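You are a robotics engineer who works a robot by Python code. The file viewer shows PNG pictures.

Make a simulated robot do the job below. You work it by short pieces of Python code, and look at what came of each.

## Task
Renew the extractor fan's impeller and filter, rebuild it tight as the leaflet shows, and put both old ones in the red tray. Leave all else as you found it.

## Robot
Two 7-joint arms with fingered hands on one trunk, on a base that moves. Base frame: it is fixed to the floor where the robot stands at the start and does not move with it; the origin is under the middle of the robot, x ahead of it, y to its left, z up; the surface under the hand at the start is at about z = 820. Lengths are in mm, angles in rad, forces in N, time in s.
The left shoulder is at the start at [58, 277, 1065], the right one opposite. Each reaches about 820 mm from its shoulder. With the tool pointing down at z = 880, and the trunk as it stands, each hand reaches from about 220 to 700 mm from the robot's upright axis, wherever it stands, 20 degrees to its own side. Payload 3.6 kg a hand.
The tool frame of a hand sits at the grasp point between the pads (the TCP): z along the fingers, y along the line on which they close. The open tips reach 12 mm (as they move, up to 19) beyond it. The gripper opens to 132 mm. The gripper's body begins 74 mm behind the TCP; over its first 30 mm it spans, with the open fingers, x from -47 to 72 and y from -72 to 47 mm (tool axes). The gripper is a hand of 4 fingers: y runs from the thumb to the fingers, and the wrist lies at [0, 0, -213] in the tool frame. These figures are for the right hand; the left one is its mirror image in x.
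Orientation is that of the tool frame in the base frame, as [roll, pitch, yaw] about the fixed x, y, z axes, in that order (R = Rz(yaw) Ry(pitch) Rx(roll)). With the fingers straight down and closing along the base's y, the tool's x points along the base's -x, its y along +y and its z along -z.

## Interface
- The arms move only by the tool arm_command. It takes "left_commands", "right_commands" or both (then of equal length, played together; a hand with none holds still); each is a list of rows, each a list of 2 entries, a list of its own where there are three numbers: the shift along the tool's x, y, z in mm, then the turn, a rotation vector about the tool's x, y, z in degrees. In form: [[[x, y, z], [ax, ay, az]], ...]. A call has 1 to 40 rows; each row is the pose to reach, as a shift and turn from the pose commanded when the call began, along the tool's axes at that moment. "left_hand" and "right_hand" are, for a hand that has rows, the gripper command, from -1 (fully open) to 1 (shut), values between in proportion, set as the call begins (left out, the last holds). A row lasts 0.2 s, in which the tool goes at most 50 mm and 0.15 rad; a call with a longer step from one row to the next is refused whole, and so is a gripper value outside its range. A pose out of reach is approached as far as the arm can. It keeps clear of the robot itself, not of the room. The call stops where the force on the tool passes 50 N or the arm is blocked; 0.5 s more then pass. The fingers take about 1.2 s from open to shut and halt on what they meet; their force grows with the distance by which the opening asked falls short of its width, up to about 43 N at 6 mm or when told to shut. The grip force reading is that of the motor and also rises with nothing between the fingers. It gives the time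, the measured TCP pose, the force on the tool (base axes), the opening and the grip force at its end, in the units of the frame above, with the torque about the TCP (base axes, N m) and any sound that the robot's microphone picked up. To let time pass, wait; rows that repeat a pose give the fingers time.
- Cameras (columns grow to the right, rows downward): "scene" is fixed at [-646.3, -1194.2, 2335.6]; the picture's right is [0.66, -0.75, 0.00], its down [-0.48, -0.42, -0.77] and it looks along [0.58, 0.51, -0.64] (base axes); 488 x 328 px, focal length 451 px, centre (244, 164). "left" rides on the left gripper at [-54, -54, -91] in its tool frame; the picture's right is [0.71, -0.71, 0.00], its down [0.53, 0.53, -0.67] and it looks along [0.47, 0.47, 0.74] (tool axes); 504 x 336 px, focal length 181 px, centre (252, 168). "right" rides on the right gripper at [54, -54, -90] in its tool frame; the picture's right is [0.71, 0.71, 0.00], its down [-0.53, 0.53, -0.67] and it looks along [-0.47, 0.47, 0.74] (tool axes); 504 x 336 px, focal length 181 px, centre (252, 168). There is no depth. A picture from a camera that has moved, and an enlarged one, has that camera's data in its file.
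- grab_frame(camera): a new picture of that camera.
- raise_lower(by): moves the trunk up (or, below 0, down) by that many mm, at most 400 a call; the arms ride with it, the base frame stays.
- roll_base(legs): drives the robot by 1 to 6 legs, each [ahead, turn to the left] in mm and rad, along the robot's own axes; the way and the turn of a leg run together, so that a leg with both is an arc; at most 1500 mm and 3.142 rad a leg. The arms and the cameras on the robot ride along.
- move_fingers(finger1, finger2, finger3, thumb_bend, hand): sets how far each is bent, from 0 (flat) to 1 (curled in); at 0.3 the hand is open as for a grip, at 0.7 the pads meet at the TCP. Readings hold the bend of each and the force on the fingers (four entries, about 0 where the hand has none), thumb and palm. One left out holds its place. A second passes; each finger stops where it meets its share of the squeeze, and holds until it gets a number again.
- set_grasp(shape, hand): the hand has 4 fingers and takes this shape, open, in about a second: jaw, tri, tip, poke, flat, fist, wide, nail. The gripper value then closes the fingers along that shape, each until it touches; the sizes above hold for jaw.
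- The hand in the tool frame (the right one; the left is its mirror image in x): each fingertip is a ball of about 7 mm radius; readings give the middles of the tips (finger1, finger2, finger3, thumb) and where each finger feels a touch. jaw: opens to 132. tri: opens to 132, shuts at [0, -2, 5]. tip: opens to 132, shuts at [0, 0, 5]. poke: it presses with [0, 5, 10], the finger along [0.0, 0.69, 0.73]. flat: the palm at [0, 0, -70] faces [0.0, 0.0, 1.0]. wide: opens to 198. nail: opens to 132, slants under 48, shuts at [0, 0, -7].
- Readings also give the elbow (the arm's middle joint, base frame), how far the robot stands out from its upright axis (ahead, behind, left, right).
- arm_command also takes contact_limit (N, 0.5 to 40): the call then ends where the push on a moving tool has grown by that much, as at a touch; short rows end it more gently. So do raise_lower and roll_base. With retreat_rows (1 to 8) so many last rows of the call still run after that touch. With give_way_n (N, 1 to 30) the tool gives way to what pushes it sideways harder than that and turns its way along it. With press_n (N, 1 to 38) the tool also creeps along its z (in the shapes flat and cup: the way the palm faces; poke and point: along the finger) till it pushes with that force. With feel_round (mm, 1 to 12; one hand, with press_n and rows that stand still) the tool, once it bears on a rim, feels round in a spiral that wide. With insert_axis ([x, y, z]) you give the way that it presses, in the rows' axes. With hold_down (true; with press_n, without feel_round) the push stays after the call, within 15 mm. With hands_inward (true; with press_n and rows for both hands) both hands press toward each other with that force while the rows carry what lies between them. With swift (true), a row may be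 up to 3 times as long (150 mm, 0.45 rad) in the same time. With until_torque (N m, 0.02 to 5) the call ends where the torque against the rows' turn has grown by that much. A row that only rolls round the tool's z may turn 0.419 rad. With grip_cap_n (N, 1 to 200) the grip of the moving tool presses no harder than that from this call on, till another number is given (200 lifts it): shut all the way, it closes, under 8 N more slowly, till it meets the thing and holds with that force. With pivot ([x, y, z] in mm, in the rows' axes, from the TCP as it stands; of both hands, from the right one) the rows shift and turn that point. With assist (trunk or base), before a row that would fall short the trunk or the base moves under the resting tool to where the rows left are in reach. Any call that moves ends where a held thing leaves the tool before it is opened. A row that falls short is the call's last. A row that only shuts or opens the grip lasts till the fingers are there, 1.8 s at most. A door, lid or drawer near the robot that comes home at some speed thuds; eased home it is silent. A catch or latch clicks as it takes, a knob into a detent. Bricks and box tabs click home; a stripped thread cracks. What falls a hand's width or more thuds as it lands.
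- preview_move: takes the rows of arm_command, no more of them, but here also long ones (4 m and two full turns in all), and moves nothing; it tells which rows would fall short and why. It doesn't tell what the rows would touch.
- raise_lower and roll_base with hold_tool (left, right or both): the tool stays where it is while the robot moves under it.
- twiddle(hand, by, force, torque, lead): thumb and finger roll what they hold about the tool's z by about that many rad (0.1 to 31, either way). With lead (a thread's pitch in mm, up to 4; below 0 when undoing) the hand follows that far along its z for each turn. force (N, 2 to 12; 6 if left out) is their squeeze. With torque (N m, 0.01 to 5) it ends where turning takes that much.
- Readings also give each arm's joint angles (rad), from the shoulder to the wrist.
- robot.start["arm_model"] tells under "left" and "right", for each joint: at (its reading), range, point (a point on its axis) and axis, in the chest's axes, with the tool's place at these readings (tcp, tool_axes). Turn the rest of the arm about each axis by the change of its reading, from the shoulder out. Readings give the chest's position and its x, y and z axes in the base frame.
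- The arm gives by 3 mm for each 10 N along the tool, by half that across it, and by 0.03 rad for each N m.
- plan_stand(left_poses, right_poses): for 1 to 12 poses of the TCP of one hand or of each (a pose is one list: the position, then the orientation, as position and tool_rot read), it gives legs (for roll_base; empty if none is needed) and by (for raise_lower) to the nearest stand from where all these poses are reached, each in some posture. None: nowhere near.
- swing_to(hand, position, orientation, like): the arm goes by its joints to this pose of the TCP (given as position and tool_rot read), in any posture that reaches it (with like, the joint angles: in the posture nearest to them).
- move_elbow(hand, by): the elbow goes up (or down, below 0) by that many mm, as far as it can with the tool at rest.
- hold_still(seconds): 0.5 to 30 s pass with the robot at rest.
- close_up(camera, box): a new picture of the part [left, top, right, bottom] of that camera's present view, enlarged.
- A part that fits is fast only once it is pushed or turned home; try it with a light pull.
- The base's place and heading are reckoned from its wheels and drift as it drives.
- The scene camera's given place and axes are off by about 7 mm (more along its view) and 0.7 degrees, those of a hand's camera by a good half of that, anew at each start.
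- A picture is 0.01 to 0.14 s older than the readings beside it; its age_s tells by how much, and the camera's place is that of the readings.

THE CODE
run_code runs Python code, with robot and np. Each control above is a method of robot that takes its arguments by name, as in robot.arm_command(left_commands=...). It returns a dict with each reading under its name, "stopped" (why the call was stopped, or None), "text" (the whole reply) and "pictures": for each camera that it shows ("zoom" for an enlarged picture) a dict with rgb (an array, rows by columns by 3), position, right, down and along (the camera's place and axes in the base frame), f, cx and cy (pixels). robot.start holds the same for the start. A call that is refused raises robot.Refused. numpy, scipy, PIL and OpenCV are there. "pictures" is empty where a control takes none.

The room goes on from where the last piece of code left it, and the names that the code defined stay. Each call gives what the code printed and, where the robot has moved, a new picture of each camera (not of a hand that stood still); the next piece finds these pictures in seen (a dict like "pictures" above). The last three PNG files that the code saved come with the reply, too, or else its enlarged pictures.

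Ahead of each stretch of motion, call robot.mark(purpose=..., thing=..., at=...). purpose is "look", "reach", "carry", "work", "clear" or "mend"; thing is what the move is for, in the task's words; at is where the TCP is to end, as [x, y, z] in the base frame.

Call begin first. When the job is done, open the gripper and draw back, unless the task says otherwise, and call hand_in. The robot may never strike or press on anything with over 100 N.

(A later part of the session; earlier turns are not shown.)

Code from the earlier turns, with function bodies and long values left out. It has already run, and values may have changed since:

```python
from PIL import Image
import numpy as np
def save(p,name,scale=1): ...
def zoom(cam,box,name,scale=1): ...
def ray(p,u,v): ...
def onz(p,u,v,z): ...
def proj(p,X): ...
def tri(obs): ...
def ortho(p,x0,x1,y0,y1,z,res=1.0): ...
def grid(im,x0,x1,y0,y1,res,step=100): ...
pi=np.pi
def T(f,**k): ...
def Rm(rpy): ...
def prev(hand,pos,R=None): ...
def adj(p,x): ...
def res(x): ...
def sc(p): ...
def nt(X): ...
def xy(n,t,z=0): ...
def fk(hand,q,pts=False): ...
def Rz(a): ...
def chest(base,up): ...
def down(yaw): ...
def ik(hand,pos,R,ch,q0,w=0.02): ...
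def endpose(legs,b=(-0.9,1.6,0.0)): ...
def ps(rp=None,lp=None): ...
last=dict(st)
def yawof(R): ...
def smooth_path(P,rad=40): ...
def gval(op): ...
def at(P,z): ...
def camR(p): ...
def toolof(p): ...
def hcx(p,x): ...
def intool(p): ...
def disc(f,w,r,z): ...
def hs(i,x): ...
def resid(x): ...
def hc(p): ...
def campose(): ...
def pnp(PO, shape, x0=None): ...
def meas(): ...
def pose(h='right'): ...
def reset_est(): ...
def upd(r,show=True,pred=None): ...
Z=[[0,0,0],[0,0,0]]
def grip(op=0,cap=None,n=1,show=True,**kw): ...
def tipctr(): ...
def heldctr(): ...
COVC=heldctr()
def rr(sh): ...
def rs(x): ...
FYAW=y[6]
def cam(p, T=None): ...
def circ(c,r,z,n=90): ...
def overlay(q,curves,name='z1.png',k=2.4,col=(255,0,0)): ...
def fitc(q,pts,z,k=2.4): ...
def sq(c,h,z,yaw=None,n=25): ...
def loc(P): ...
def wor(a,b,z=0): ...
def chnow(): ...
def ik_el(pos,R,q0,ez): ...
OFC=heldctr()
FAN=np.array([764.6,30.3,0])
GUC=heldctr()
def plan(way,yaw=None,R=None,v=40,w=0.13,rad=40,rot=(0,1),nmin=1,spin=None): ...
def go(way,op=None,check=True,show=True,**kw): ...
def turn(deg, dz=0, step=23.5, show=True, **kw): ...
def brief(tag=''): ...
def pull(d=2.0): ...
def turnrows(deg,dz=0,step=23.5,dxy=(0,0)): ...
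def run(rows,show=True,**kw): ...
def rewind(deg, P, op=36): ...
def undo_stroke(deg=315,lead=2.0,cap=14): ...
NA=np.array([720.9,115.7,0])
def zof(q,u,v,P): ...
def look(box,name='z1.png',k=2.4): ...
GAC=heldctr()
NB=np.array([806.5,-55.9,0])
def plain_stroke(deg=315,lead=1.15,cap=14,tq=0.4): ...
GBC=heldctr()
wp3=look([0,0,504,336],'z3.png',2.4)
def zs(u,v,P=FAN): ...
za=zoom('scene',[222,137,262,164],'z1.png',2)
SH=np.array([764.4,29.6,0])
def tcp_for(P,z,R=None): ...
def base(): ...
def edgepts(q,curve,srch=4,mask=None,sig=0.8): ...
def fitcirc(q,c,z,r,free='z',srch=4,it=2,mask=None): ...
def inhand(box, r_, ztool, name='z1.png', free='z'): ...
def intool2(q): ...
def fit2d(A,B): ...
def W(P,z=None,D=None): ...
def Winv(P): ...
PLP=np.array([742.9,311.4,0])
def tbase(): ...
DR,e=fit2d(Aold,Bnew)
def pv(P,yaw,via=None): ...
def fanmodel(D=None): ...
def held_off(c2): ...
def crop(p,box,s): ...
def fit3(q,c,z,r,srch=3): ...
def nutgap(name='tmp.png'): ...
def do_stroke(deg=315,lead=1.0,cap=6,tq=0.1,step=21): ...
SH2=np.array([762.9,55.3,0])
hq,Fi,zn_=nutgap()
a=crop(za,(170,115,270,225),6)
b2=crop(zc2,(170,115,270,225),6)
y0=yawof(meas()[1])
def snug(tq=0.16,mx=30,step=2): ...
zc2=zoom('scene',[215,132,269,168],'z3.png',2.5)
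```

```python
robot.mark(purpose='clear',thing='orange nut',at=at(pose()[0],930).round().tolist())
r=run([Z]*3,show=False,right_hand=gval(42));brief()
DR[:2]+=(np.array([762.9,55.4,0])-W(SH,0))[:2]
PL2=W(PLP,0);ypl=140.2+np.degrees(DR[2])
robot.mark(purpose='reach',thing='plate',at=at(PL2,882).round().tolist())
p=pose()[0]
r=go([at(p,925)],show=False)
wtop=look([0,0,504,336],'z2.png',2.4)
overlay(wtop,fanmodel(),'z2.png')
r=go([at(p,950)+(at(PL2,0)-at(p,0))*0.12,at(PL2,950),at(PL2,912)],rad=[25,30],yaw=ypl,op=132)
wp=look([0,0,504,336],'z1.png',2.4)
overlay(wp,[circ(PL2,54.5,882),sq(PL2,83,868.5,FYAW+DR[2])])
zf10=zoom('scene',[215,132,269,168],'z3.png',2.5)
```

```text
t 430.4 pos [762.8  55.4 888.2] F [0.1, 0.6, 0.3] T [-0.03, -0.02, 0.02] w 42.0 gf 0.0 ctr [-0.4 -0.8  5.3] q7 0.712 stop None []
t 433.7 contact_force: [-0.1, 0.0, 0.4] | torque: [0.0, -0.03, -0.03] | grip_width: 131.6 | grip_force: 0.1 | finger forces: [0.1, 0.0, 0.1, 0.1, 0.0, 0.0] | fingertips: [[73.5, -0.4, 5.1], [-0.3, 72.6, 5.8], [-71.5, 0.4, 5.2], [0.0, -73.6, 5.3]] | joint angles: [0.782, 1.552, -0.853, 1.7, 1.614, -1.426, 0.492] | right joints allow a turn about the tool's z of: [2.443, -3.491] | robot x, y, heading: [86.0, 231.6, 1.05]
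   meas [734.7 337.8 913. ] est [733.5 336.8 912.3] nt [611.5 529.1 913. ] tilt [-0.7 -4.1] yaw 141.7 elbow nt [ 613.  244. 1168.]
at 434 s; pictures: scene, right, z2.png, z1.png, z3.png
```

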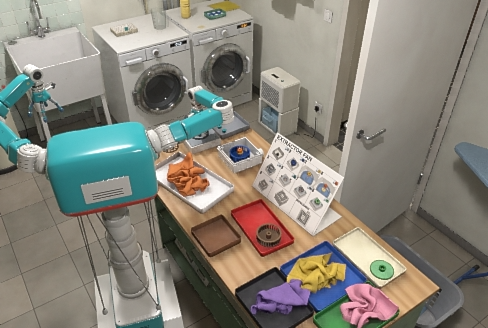

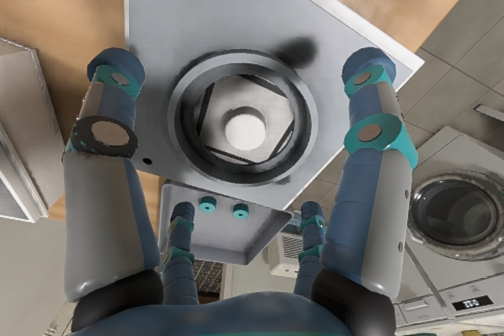

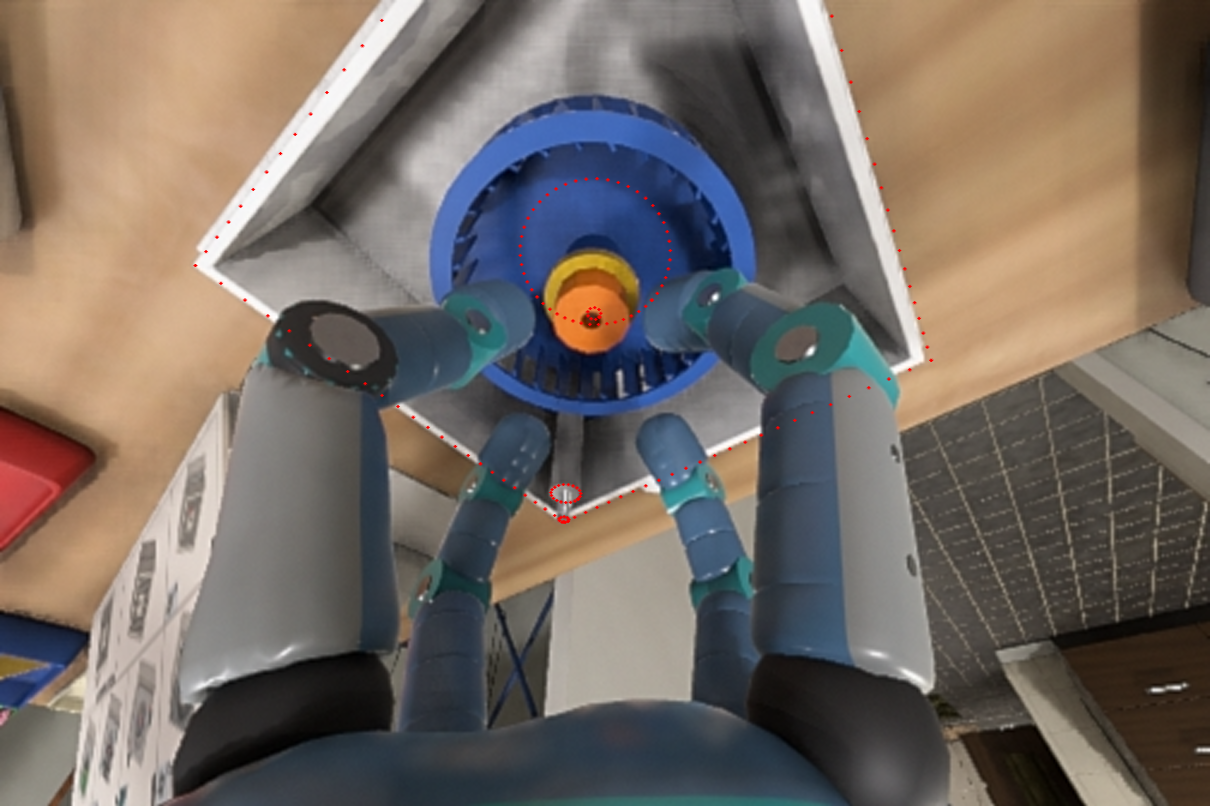

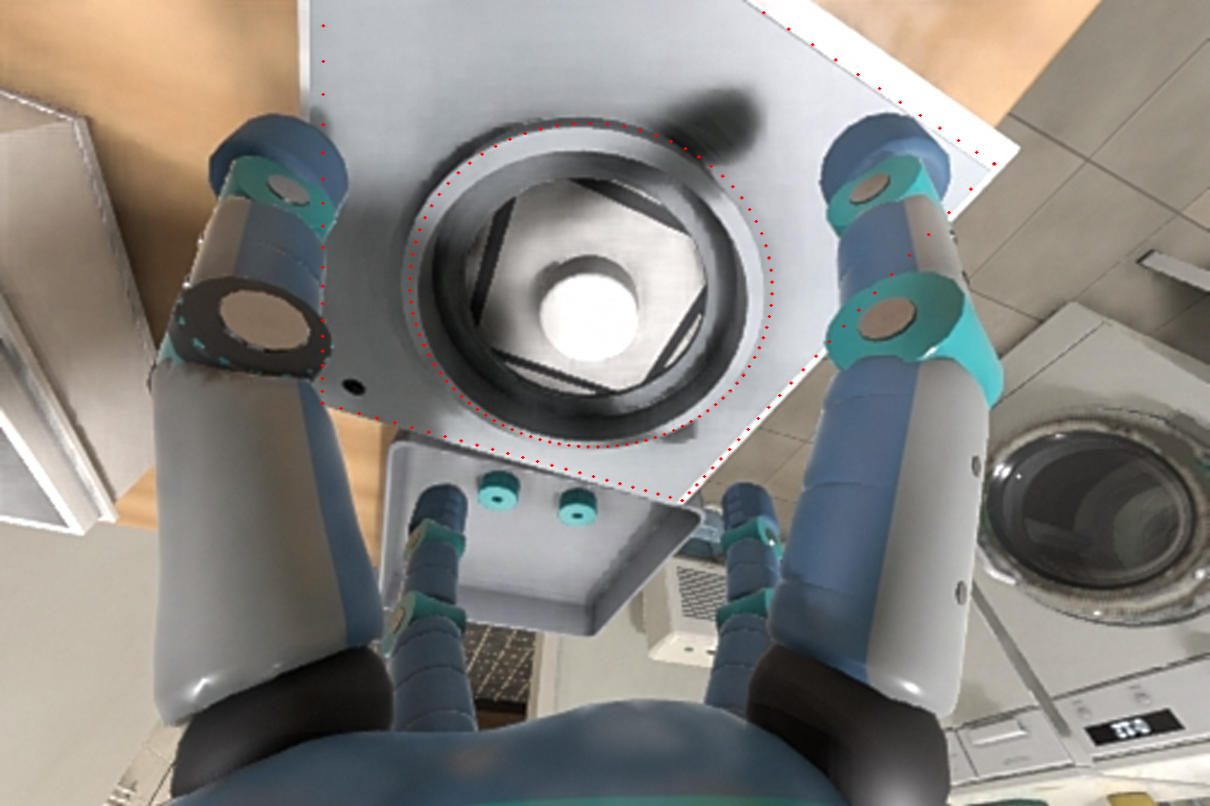

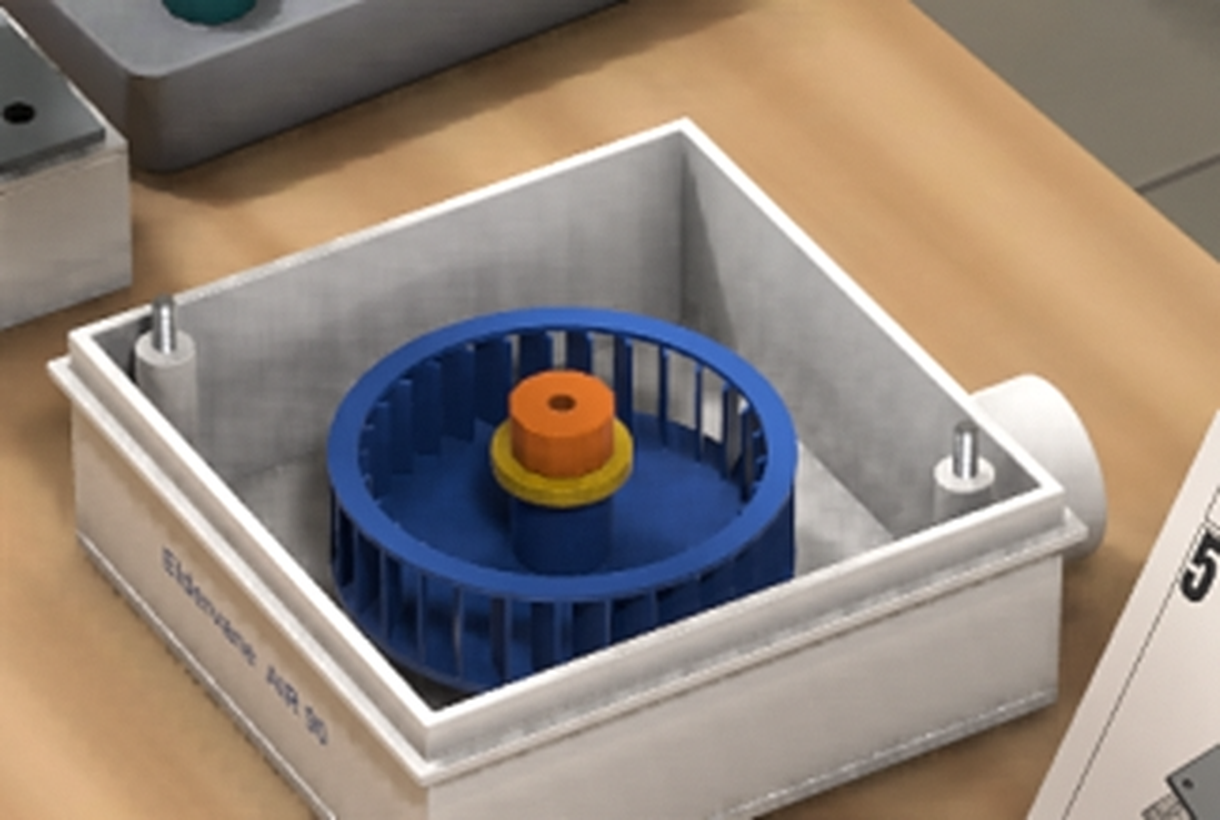

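```python
F=fitcirc(wp,PL2,882.5,54.5,'z',3);print(F,PL2)
F=fitcirc(wp,F[0],882.5,54.5,'r',2);print(F)
PL2=at(F[0],0)
r=go([at(PL2,895),at(PL2,882.6)],v=8,rad=5,yaw=ypl,contact_limit=3,show=False);brief()
r=grip(0,cap=15,n=3,show=False);brief();print(heldctr())
robot.mark(purpose='carry',thing='plate',at=W(FAN,905).round().tolist())
p=pose()[0];P=W(FAN,926)
r=go([at(p,955),at(P,955),P],rad=[35,20],show=False);brief()
wq=look([0,0,504,336],'z1.png',2.4)
def platefit(q):
    h=intool2(q);x=np.array([0,0,-13.2,np.radians(-18.43-140.3)])
    def curves(x):
        Rr=Rz(x[3]);u=np.linspace(-80,80,41);o=np.array([x[0],x[1],x[2]]);L=[]
        for e in (np.c_[u*0-83.3,u],np.c_[u*0+83.3,u],np.c_[u,u*0-83.3],np.c_[u,u*0+83.3]): L.append(np.c_[e,u*0]@Rr.T+o)
        return L
    return h,curves(x)
h_old,cv_=platefit(wp3);h_new,_=platefit(wq)
a=np.asarray(wp3['rgb']).astype(float);b_=np.asarray(wq['rgb']).astype(float)
Image.fromarray(np.stack([a.mean(2),b_.mean(2),b_.mean(2)],-1).astype(np.uint8)).resize((1210,806),Image.BICUBIC).save('z2.png')
zf9=zoom('scene',[215,132,269,168],'z3.png',2.5)
```

```text
(array([734. , 334.1]), np.float64(882.86), 54.5, 105, 0.11) [733.1 336.4   0. ]
(array([734.2, 334.1]), 882.5, np.float64(54.68), 105, 0.12)
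 t 435.4 pos [735.2 334.7 882.2] F [0.2, 0.3, 0.0] T [0.04, 0.02, 0.01] w 131.6 gf 0.0 ctr [ 1.  -0.5  5.3] q7 0.492 stop None []
 t 437.4 pos [735.3 334.5 882.5] F [-1.2, -1.2, 0.7] T [0.01, 0.04, 0.03] w 102.4 gf 15.2 ctr [1.2 0.1 5.9] q7 0.49 stop None []
[733.8 335.1 876.6]
 t 440.3 pos [761.5  54.  925. ] F [-0.1, -0.2, -0.6] T [-0.03, 0.01, 0.01] w 101.9 gf 14.9 ctr [ 1.2 -0.8  5.8] q7 -0.351 stop None []
at 440 s; pictures: scene, right, z1.png, z2.png, z3.png
```

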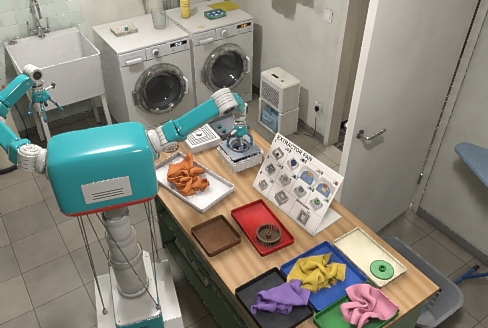

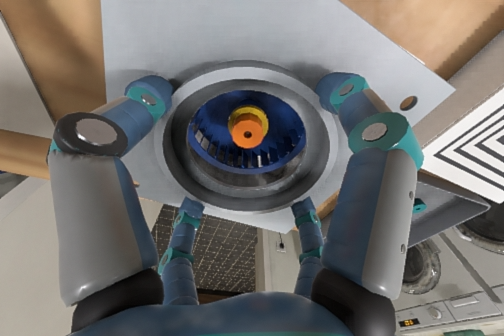

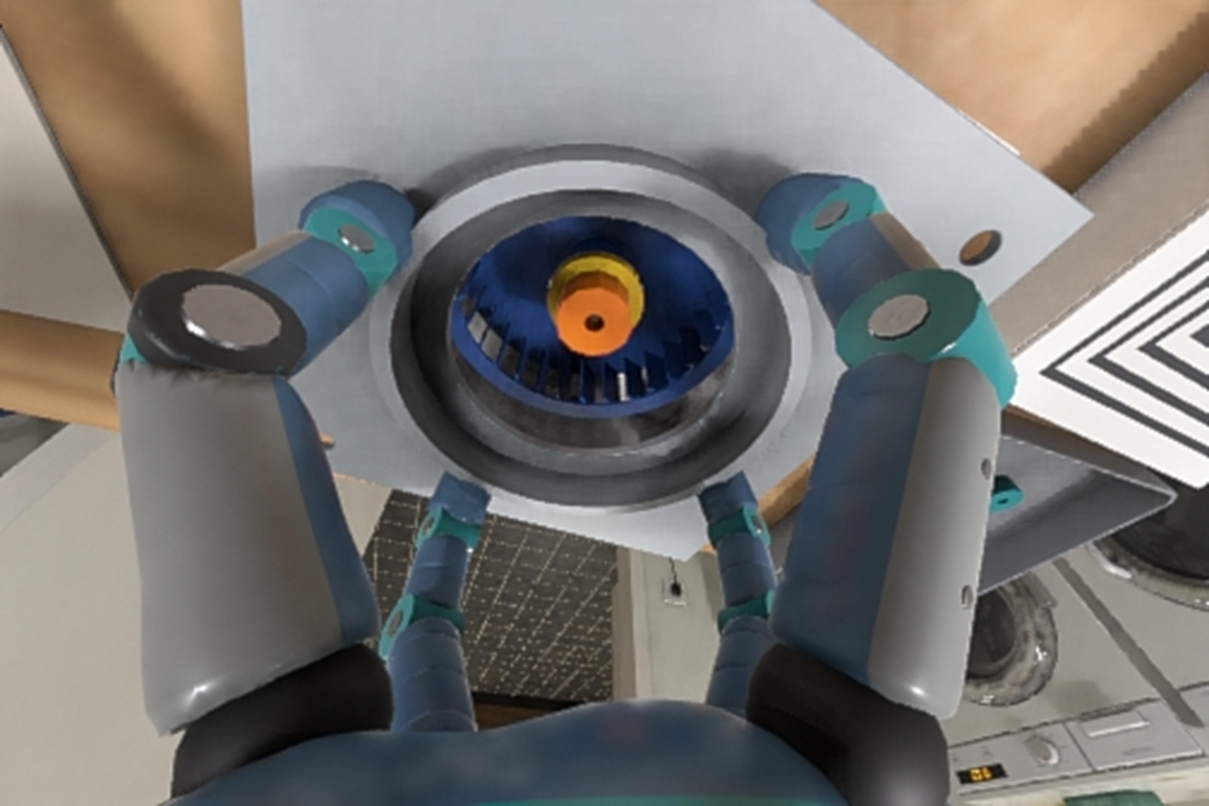

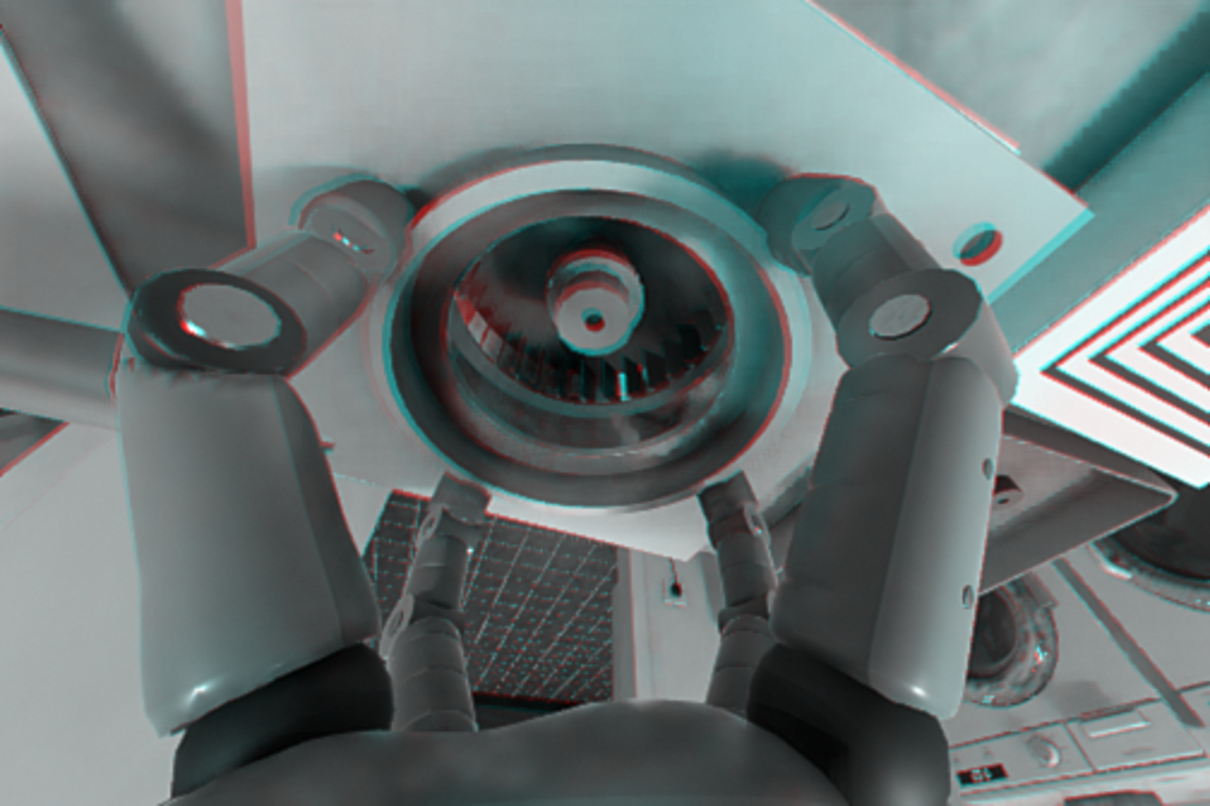

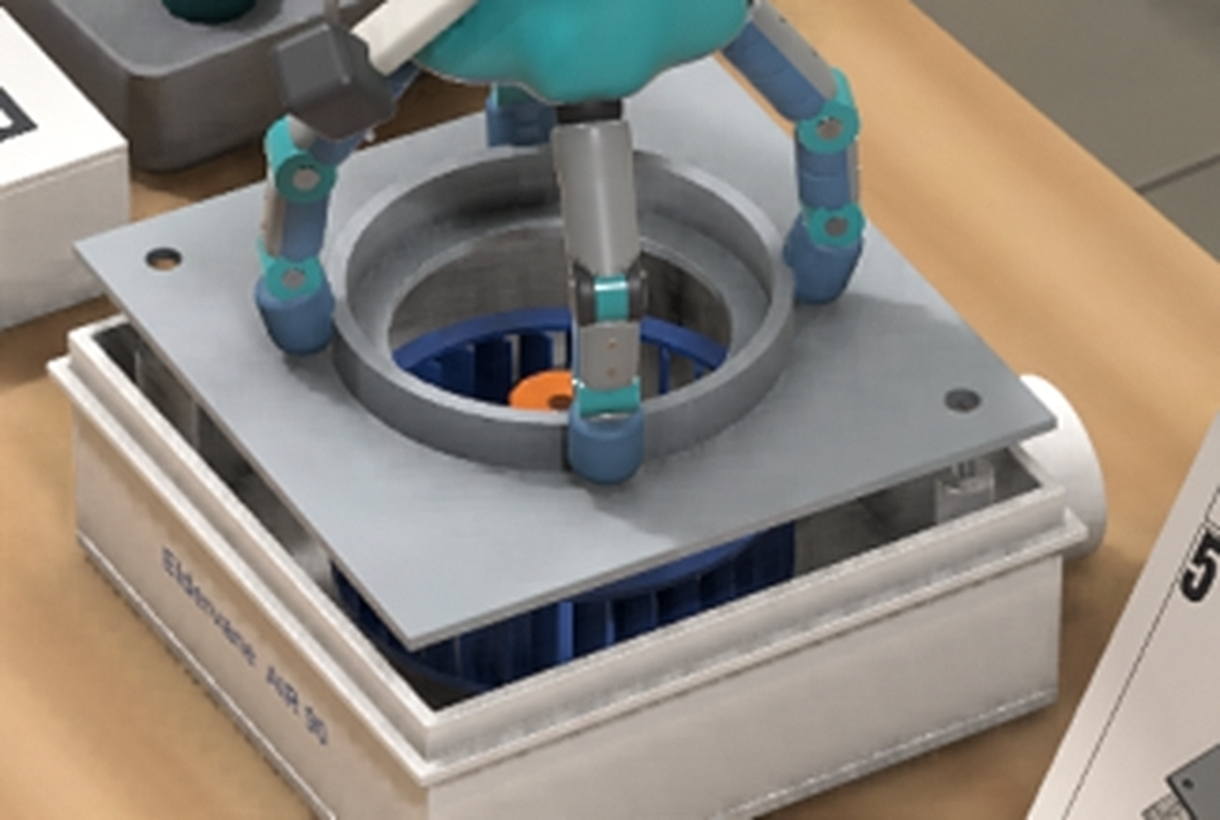

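```python
q=sc(zf9);k=2.5
SA=onz(q,163/k,300/k,902);SB=onz(q,966/k,424/k,902)
for z in (911.5,912.5):
    HA=onz(q,163/k,258/k,z);HB=onz(q,962/k,399/k,z)
    print(z,'stud-hole',(SA-HA)[:2],(SB-HB)[:2],'mid',((SA+SB)-(HA+HB))[:2]/2,'yaw',np.degrees(np.arctan2(*(SB-SA)[1::-1])-np.arctan2(*(HB-HA)[1::-1])))
h=intool2(wq)
Fc=fitcirc(h,[0.8,0.5],0.3,54.5,'z',3);print('collar',Fc)
zp=Fc[1]-13.3
hA=onz(h,980/2.4,246/2.4,zp);cA=onz(h,1094/2.4,214/2.4,zp);c3=onz(h,688/2.4,560/2.4,zp)
Fi=fitcirc(h,[0,0],876.5-925.5,16.6,'r',3,mask=lambda uv:uv[1]<125)
nutc=onz(h,594/2.4,322/2.4,890-925.5);print('nut',nutc,'washer',Fi)
Rt=pose()[1]
def tb(v): return Rt@np.array([v[0],-v[1],0])
angA=np.arctan2(*tb(hA[:2]-Fc[0])[1::-1]);angC=np.arctan2(*tb(cA[:2]-Fc[0])[1::-1]);ang3=np.arctan2(*tb(c3[:2]-Fc[0])[1::-1])
want=np.arctan2(*(W(NA)-W(NB))[1::-1])
print('plate diag',np.degrees([angA,angC,ang3+pi/2]),'want',np.degrees(want),'shift',tb(nutc[:2]-Fc[0]),'by model',(W(SH,0)-at(pose()[0],0)-tb(Fc[0])))
print(np.degrees(np.arctan2(*(SA-SB)[1::-1])+DR[2]))
```

```text
911.5 stud-hole [-2.8 -2.2] [3. 1.] mid [ 0.1 -0.6] yaw 1.9844341349896664
912.5 stud-hole [-1.9 -1.3] [4.  1.8] mid [1.1 0.2] yaw 1.9844341349896792
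collar (array([ 0.2, -0.2]), np.float64(0.65), 54.5, 93, 0.12)
nut [  0.1  -0.2 -35.5] washer (array([-0.9, -1.5]), -49.0, np.float64(17.49), 56, 0.2)
plate diag [117.2 116.9 117.1] want 118.2028065189288 shift [ 0.  -0.1  0. ] by model [ 0.2 -0.5  0. ]
118.08481120409708
at 440 s; pictures: none, as the robot has not moved
```

```python
p,R=pose();y=np.degrees(yawof(R))+1.8;P=p+[0.4,-0.3,0]
r=go([at(P,921),at(P,900)],yaw=y,rot=(0,0.2),v=2.5,rad=2,contact_limit=5)
wq=look([0,0,504,336],'z1.png',2.4)
zf9=zoom('scene',[215,132,269,168],'z3.png',2.5)
```

```text
t 443.2 contact_force: [0.3, 0.1, 2.4] | torque: [-0.15, -0.04, 0.01] | grip_width: 101.9 | grip_force: 15.2 | finger forces: [12.7, 13.1, 12.9, 0.0, 11.3, 0.0] | fingertips: [[58.6, -0.4, 6.0], [-0.3, 56.8, 6.0], [-56.1, 0.2, 4.9], [0.1, -57.9, 5.6]] | touch: [[55.1, 1.0, 6.0], [-0.2, 52.6, 6.4], [-51.3, -1.1, 5.2], [1.1, -54.0, 4.9]] | joint angles: [0.572, 2.215, -1.419, 1.787, 2.19, -0.801, -0.379] | right joints allow a turn about the tool's z of: [3.84, -2.618] | robot x, y, heading: [86.0, 231.6, 1.05] | stopped in row 12 (right hand): the force on the tool changed by as much as was asked; the commanded pose now lies on the row's line, as far along as the tool got
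   meas [764.   55.3 903.4] est [764.   55.3 903.4] nt [718.3 266.  903.4] tilt [-1.7  4.5] yaw 143.5 elbow nt [ 554.  113. 1306.]
at 443 s; pictures: scene, right, z1.png, z3.png
```

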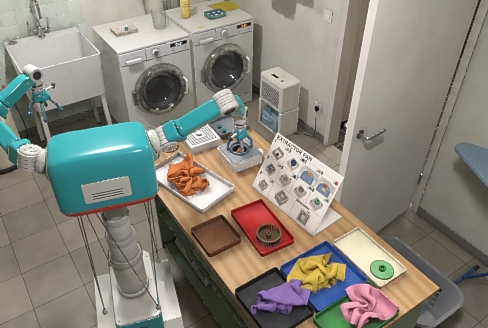

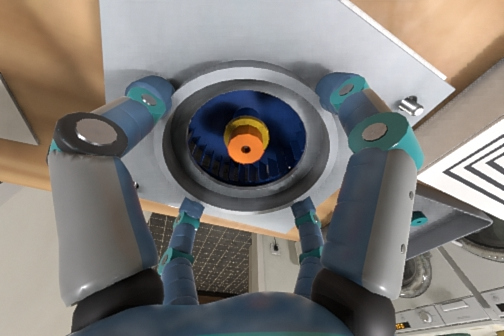

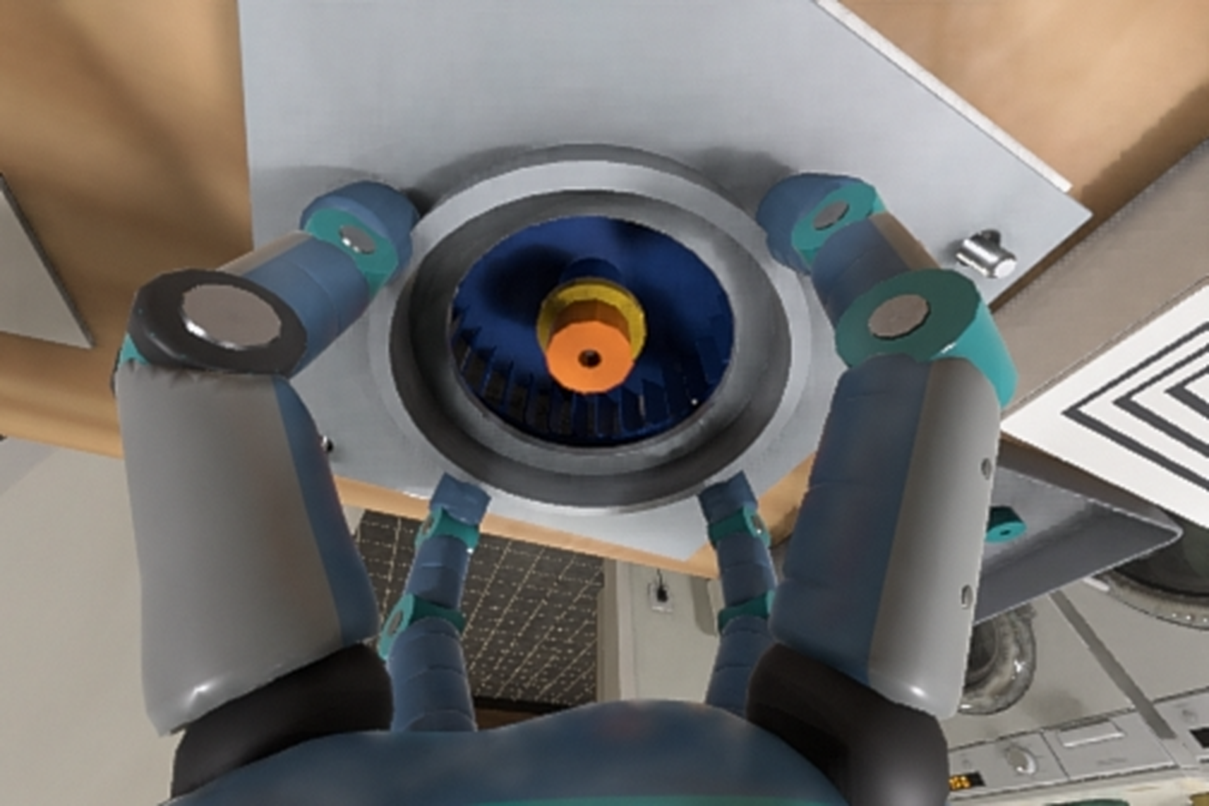

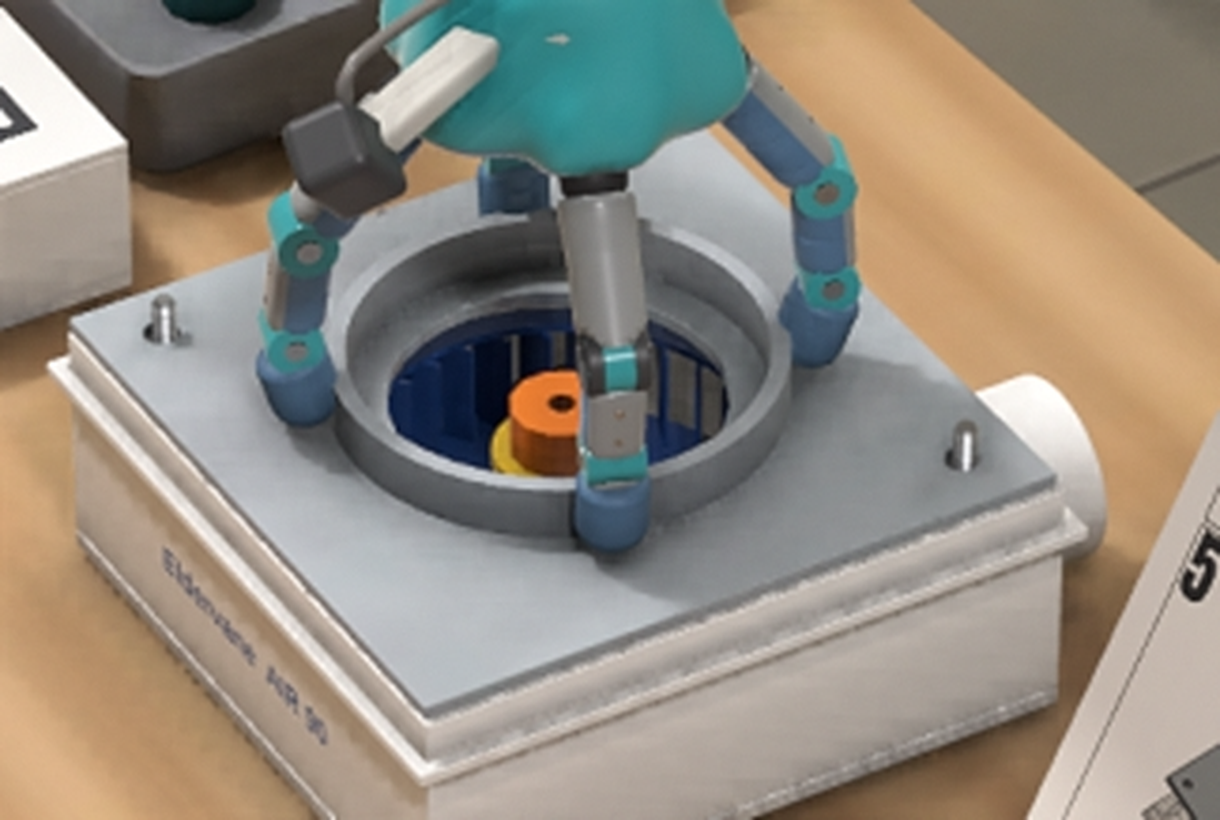

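```python
brief()
```

```text
 t 443.2 pos [764.   55.3 903.4] F [0.3, 0.1, 2.4] T [-0.15, -0.04, 0.01] w 101.9 gf 15.2 ctr [ 1.2 -0.6  5.6] q7 -0.379 stop stopped in row 12 (right hand): the force on the tool changed by as much as was asked; the commanded pose now lies on the row's line, as far along as the tool got []
at 443 s; pictures: none, as the robot has not moved
```

```python
print(DR, GAC,GBC,NA,NB,GUC,OFC,COVC)
print(last['right_joint angles'])
z=zoom('scene',[150,80,400,260],'z.png',2.0)
```

```text
[-0.3  3.3  0. ] [908.6 313.2 835.3] [895.4 263.9 833.5] [720.9 115.7   0. ] [806.5 -55.9   0. ] [592.5 395.6 834.3] [475.  417.6 834.1] [741.9 310.9 872. ]
[0.572, 2.215, -1.419, 1.787, 2.19, -0.801, -0.379]
at 443 s; pictures: z.png
```

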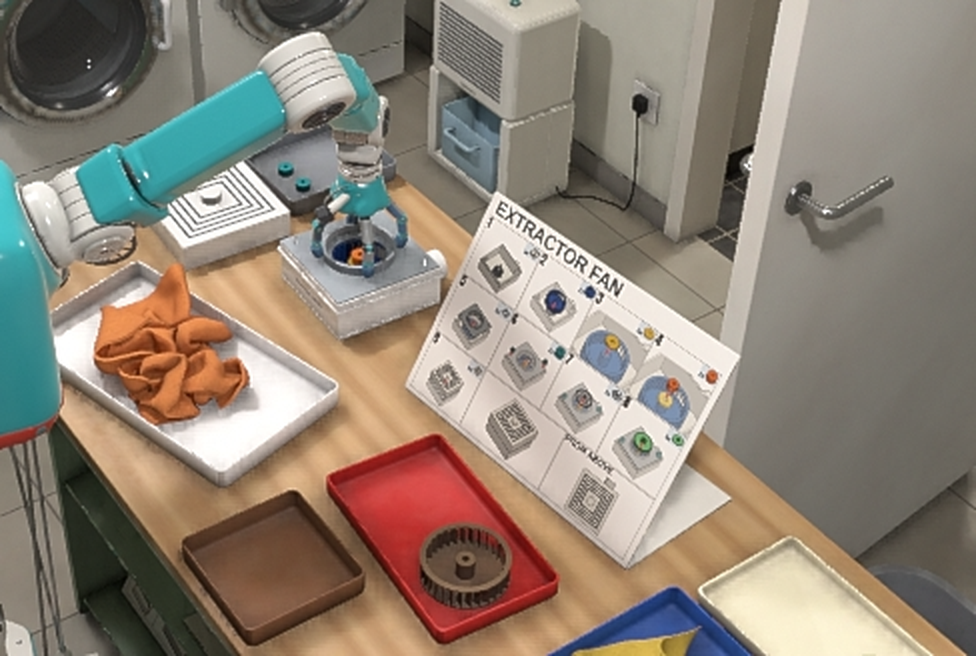

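```python
robot.mark(purpose='clear',thing='plate',at=[764,55,940])
run([[[0,0,-0.5],[0,0,0]]]*3,show=False,right_hand=gval(128));brief('released')
p=pose()[0]
go([at(p,940)],v=20,show=False);brief('lifted')
GB=W(GBC);GA=W(GAC);print(GB,GA)
robot.mark(purpose='reach',thing='teal nut',at=at(GB,838.5).round(1).tolist())
pv(at(GB,875),210,[at(0.5*(p+GB),950),at(GB,930)])
go([at(0.5*(p+GB),950),at(GB,935),at(GB,872)],op=40,yaw=210,rot=(0,0.8));brief()
q=look([152,68,352,268],'z1.png',2.4)
zz=zoom('scene',[215,132,269,168],'z.png',2.5)
```

```text
released t 444.9 pos [764.2  56.4 904.1] F [-0.1, -0.3, 0.0] T [-0.01, -0.01, -0.04] w 129.3 gf 0.1 ctr [-0.7 -0.1  5.5] q7 -0.38 stop None []
lifted t 445.8 pos [762.9  55.1 940.2] F [-0.3, 0.3, -0.3] T [0.02, 0.0, 0.0] w 129.3 gf 0.0 ctr [-0.7 -0.1  5.5] q7 -0.396 stop None []
[886.9 293.5 833.5] [898.7 343.1 835.3]
[786. 503. 875.] 210 every row is in reach
t 448.9 contact_force: [0.0, -0.8, -0.2] | torque: [0.04, -0.03, 0.0] | grip_width: 39.4 | grip_force: 0.2 | finger forces: [0.1, 0.1, 0.1, 0.0, 0.1, 0.1] | fingertips: [[27.3, 0.3, 5.5], [0.5, 25.3, 5.1], [-26.6, 0.2, 6.8], [-0.7, -25.5, 5.5]] | joint angles: [0.89, 1.358, -0.991, 0.908, 1.646, -1.395, -1.326] | right joints allow a turn about the tool's z of: [4.363, -1.571] | robot x, y, heading: [86.0, 231.6, 1.05]
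   meas [886.3 293.  872.4] est [886.7 293.3 872.1] nt [769.6 528.3 872.4] tilt [2.5 5.6] yaw -149.8 elbow nt [ 604.  293. 1134.]
 t 448.9 pos [886.3 293.  872.4] F [0.0, -0.8, -0.2] T [0.04, -0.03, 0.0] w 39.4 gf 0.2 ctr [ 0.3 -0.1  5.7] q7 -1.326 stop None []
at 449 s; pictures: scene, right, z1.png, z.png
```

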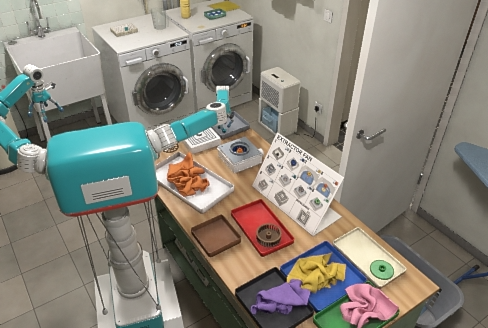

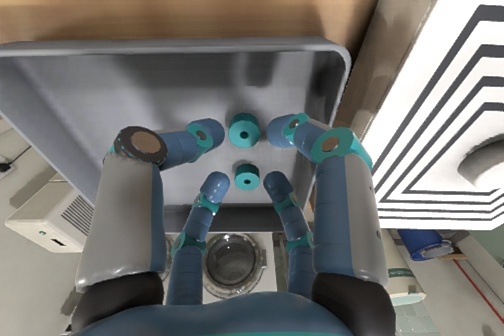

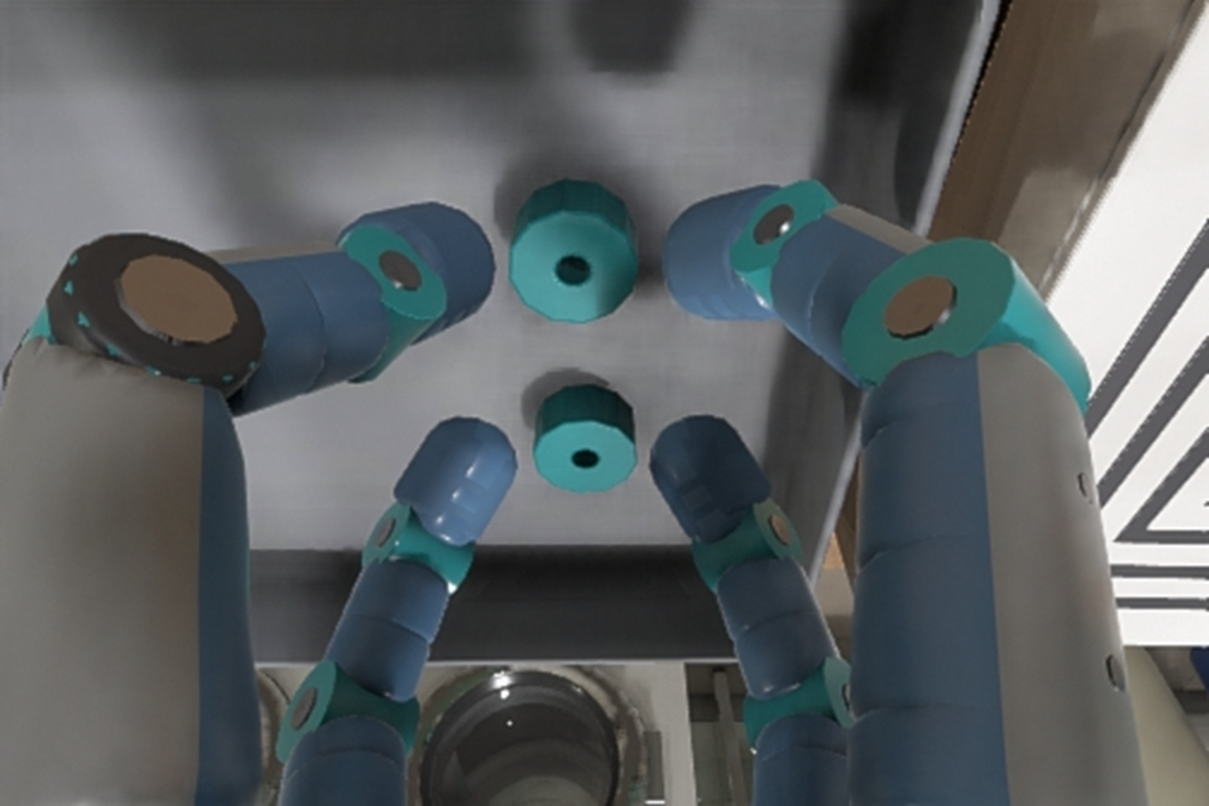

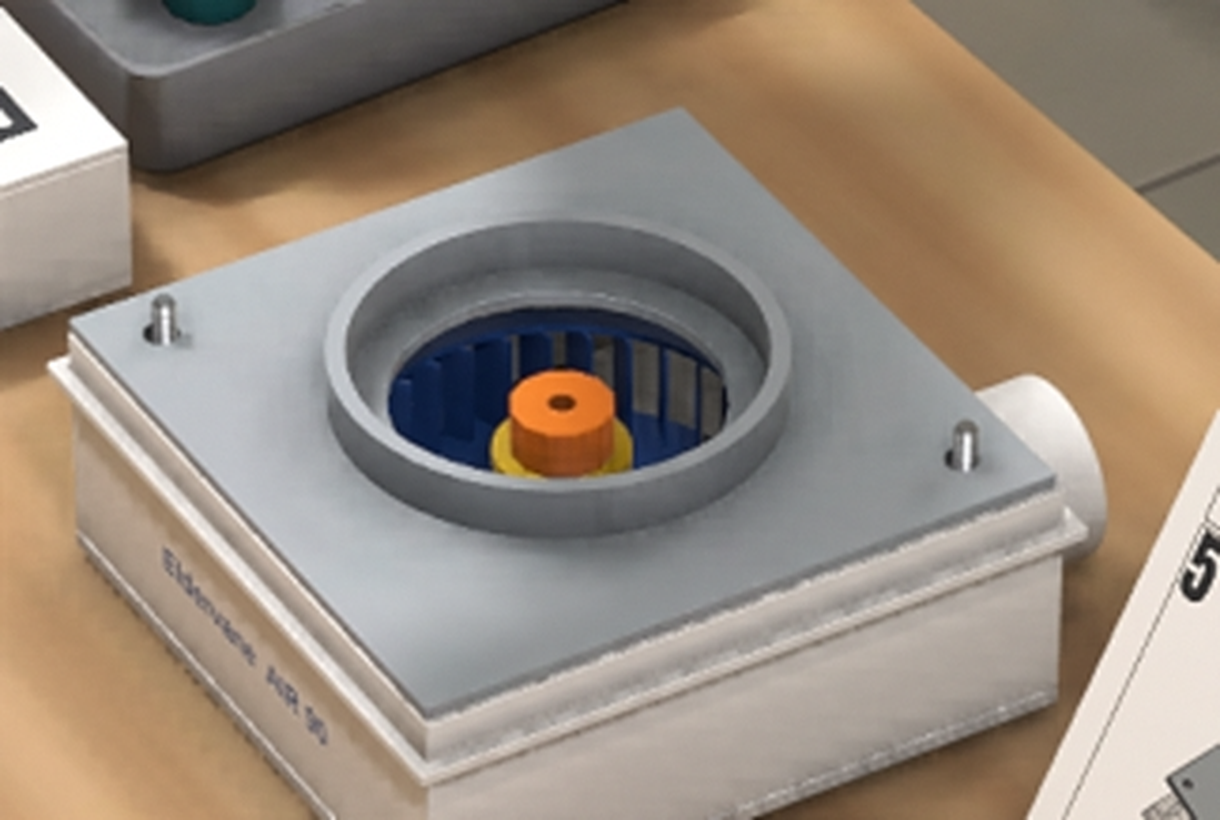

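```python
for (u,v) in [(573,270),(585,458)]:
    for z_ in (838,840): print(z_,onz(q,u/2.4,v/2.4,z_))
c0=onz(q,573/2.4,270/2.4,839)
print(fitcirc(q,c0,839,11.9,'z',3)); print(fitcirc(q,c0,839,11.9,'r',3))
c1=onz(q,585/2.4,458/2.4,839)
print(fitcirc(q,c1,839,11.9,'z',3)); print(fitcirc(q,c1,839,11.9,'r',3))
overlay(q,[circ(c0,11.9,839),circ(c0,11.9,825),circ(c1,11.9,839),circ(c1,11.9,825)],'z1.png',2.4)
```

```text
838 [888.9 292.9 838. ]
840 [888.5 291.7 840. ]
838 [900.9 343.2 838. ]
840 [900.3 341.2 840. ]
(array([888.2, 291. ]), np.float64(841.66), 11.9, 120, 0.12)
(array([888.8, 292.6]), 839, np.float64(12.17), 120, 0.13)
(array([899.7, 339.5]), np.float64(842.14), 11.9, 118, 0.15)
(array([900.6, 342.7]), 839, np.float64(12.22), 118, 0.16)
at 449 s; pictures: z1.png
```

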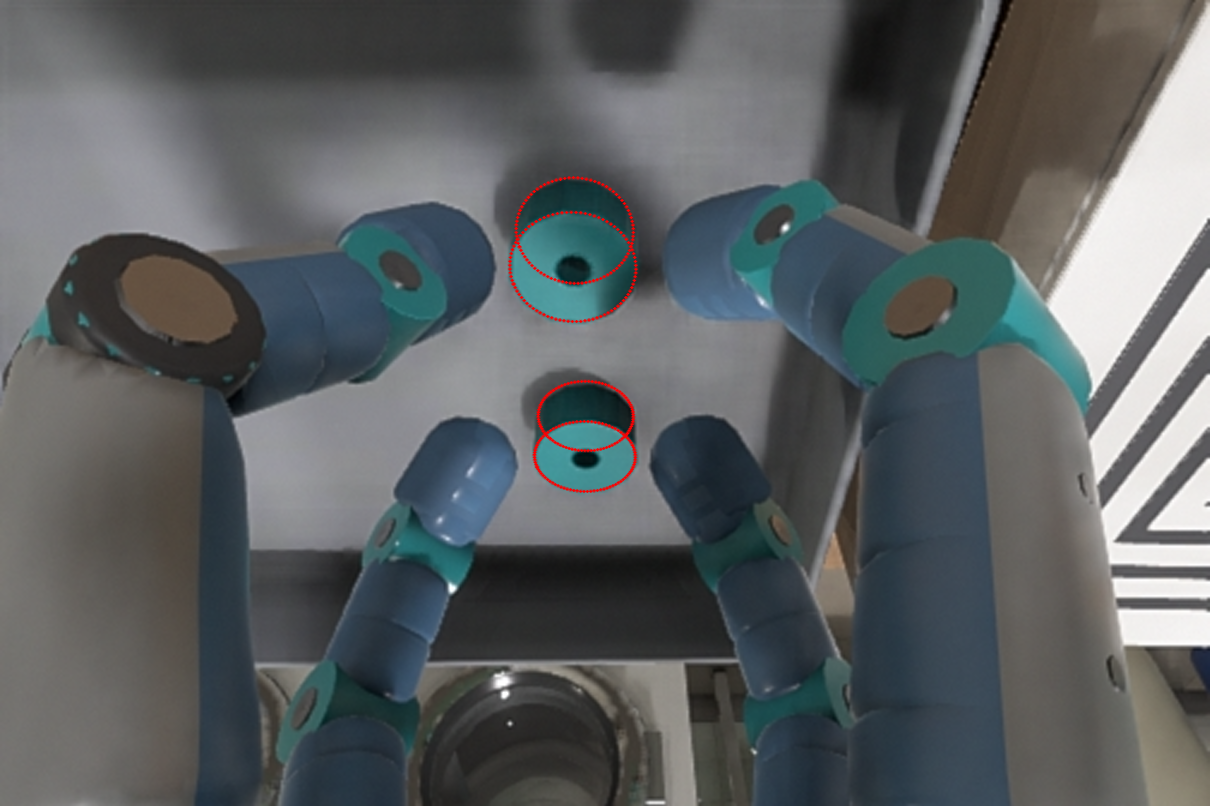

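```python
N1=np.array([888.5,292.0]);N2=np.array([900.3,341.5])
robot.mark(purpose='reach',thing='teal nut',at=[888.5,292,839.7])
go([tcp_for(N1,839.7)],v=15,show=False,contact_limit=5);brief('down')
grip(0,cap=12,n=3,show=False);brief('grip')
q=look([202,118,302,218],'z1.png',2.4)
qt=intool2(q)
print(fitcirc(qt,[0,0],0,11.9,'z',8,it=3))
```

```text
down t 450.7 pos [888.6 292.3 840. ] F [0.1, -1.0, -0.7] T [-0.03, -0.03, 0.01] w 39.4 gf 0.0 ctr [ 0.3 -0.1  5.7] q7 -1.361 stop None []
grip t 452.1 pos [888.2 292.  840.3] F [0.7, -0.8, 0.3] T [0.04, -0.01, 0.0] w 19.4 gf 12.1 ctr [0.5 1.1 4.6] q7 -1.36 stop None []
(array([0.8, 0.5]), np.float64(1.45), 11.9, 83, 0.17)
at 452 s; pictures: scene, right, z1.png
```

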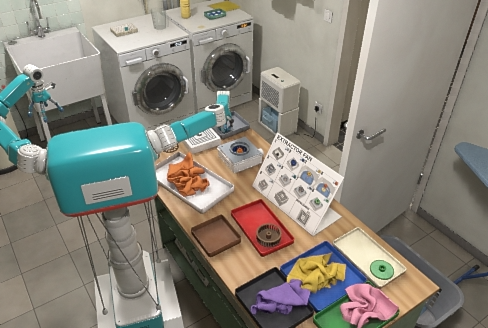

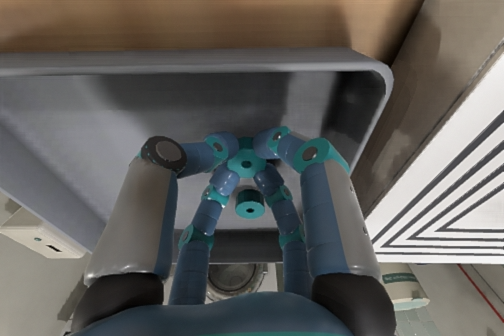

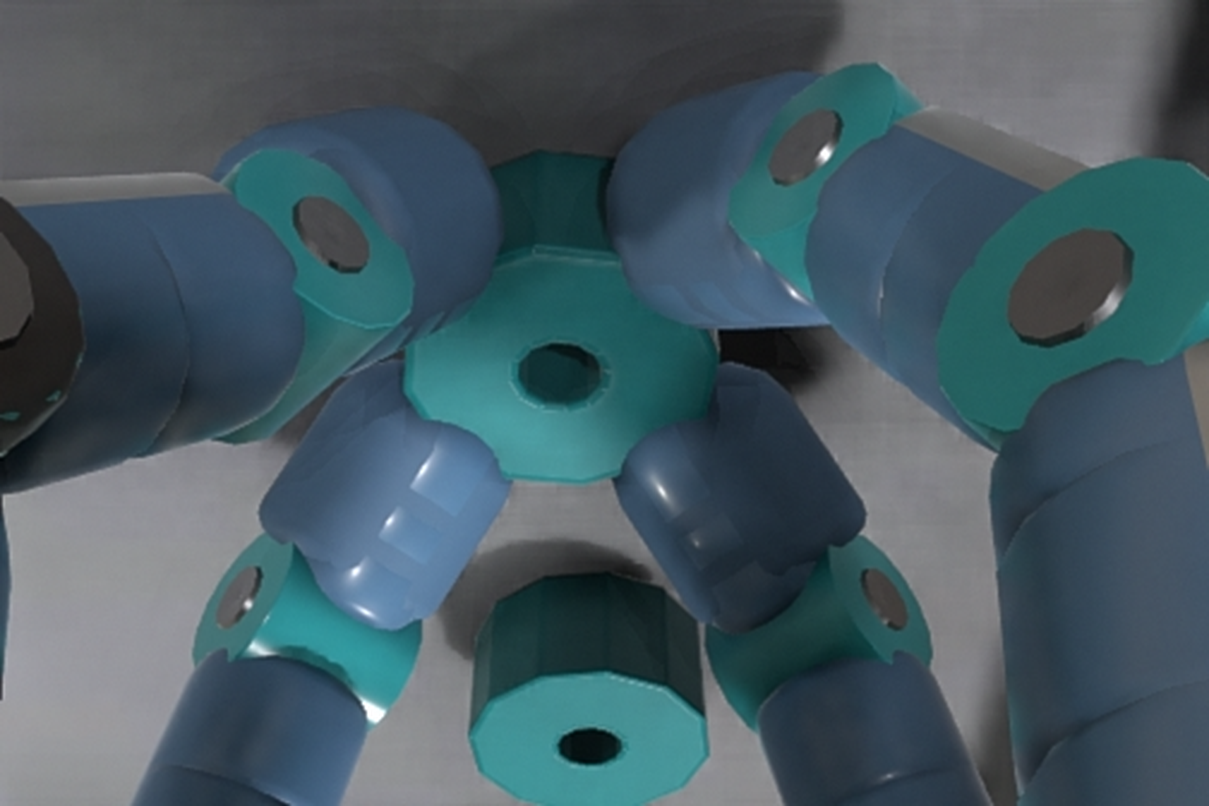

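```python
WB=W(NB);WA=W(NA);print(WA,WB)
robot.mark(purpose='carry',thing='teal nut',at=at(WB,915).round(1).tolist())
p=pose()[0]
go([at(p,945),at(WB,950),at(WB,930)],spin=62,rot=(0.15,0.9),show=False);brief()
q=look([202,98,302,198],'z1.png',2.4)
qt=intool2(q)
print(fitcirc(qt,[0.8,0.5],1,11.9,'z',5,it=3))
overlay(q,[at(WB,902),circ(WB,3.7,891.5)],'z1.png',2.4)
zz=zoom('scene',[215,132,269,168],'z.png',2.5)
```

```text
[716.9 140.2   0. ] [807.5 -28.8   0. ]
 t 455.4 pos [807.2 -28.3 931.3] F [0.2, 0.0, -0.9] T [-0.01, 0.0, 0.01] w 19.6 gf 11.7 ctr [0.5 1.1 4.6] q7 -3.011 stop None []
(array([0.9, 0.9]), np.float64(1.7), 11.9, 86, 0.16)
at 455 s; pictures: scene, right, z1.png, z.png
```

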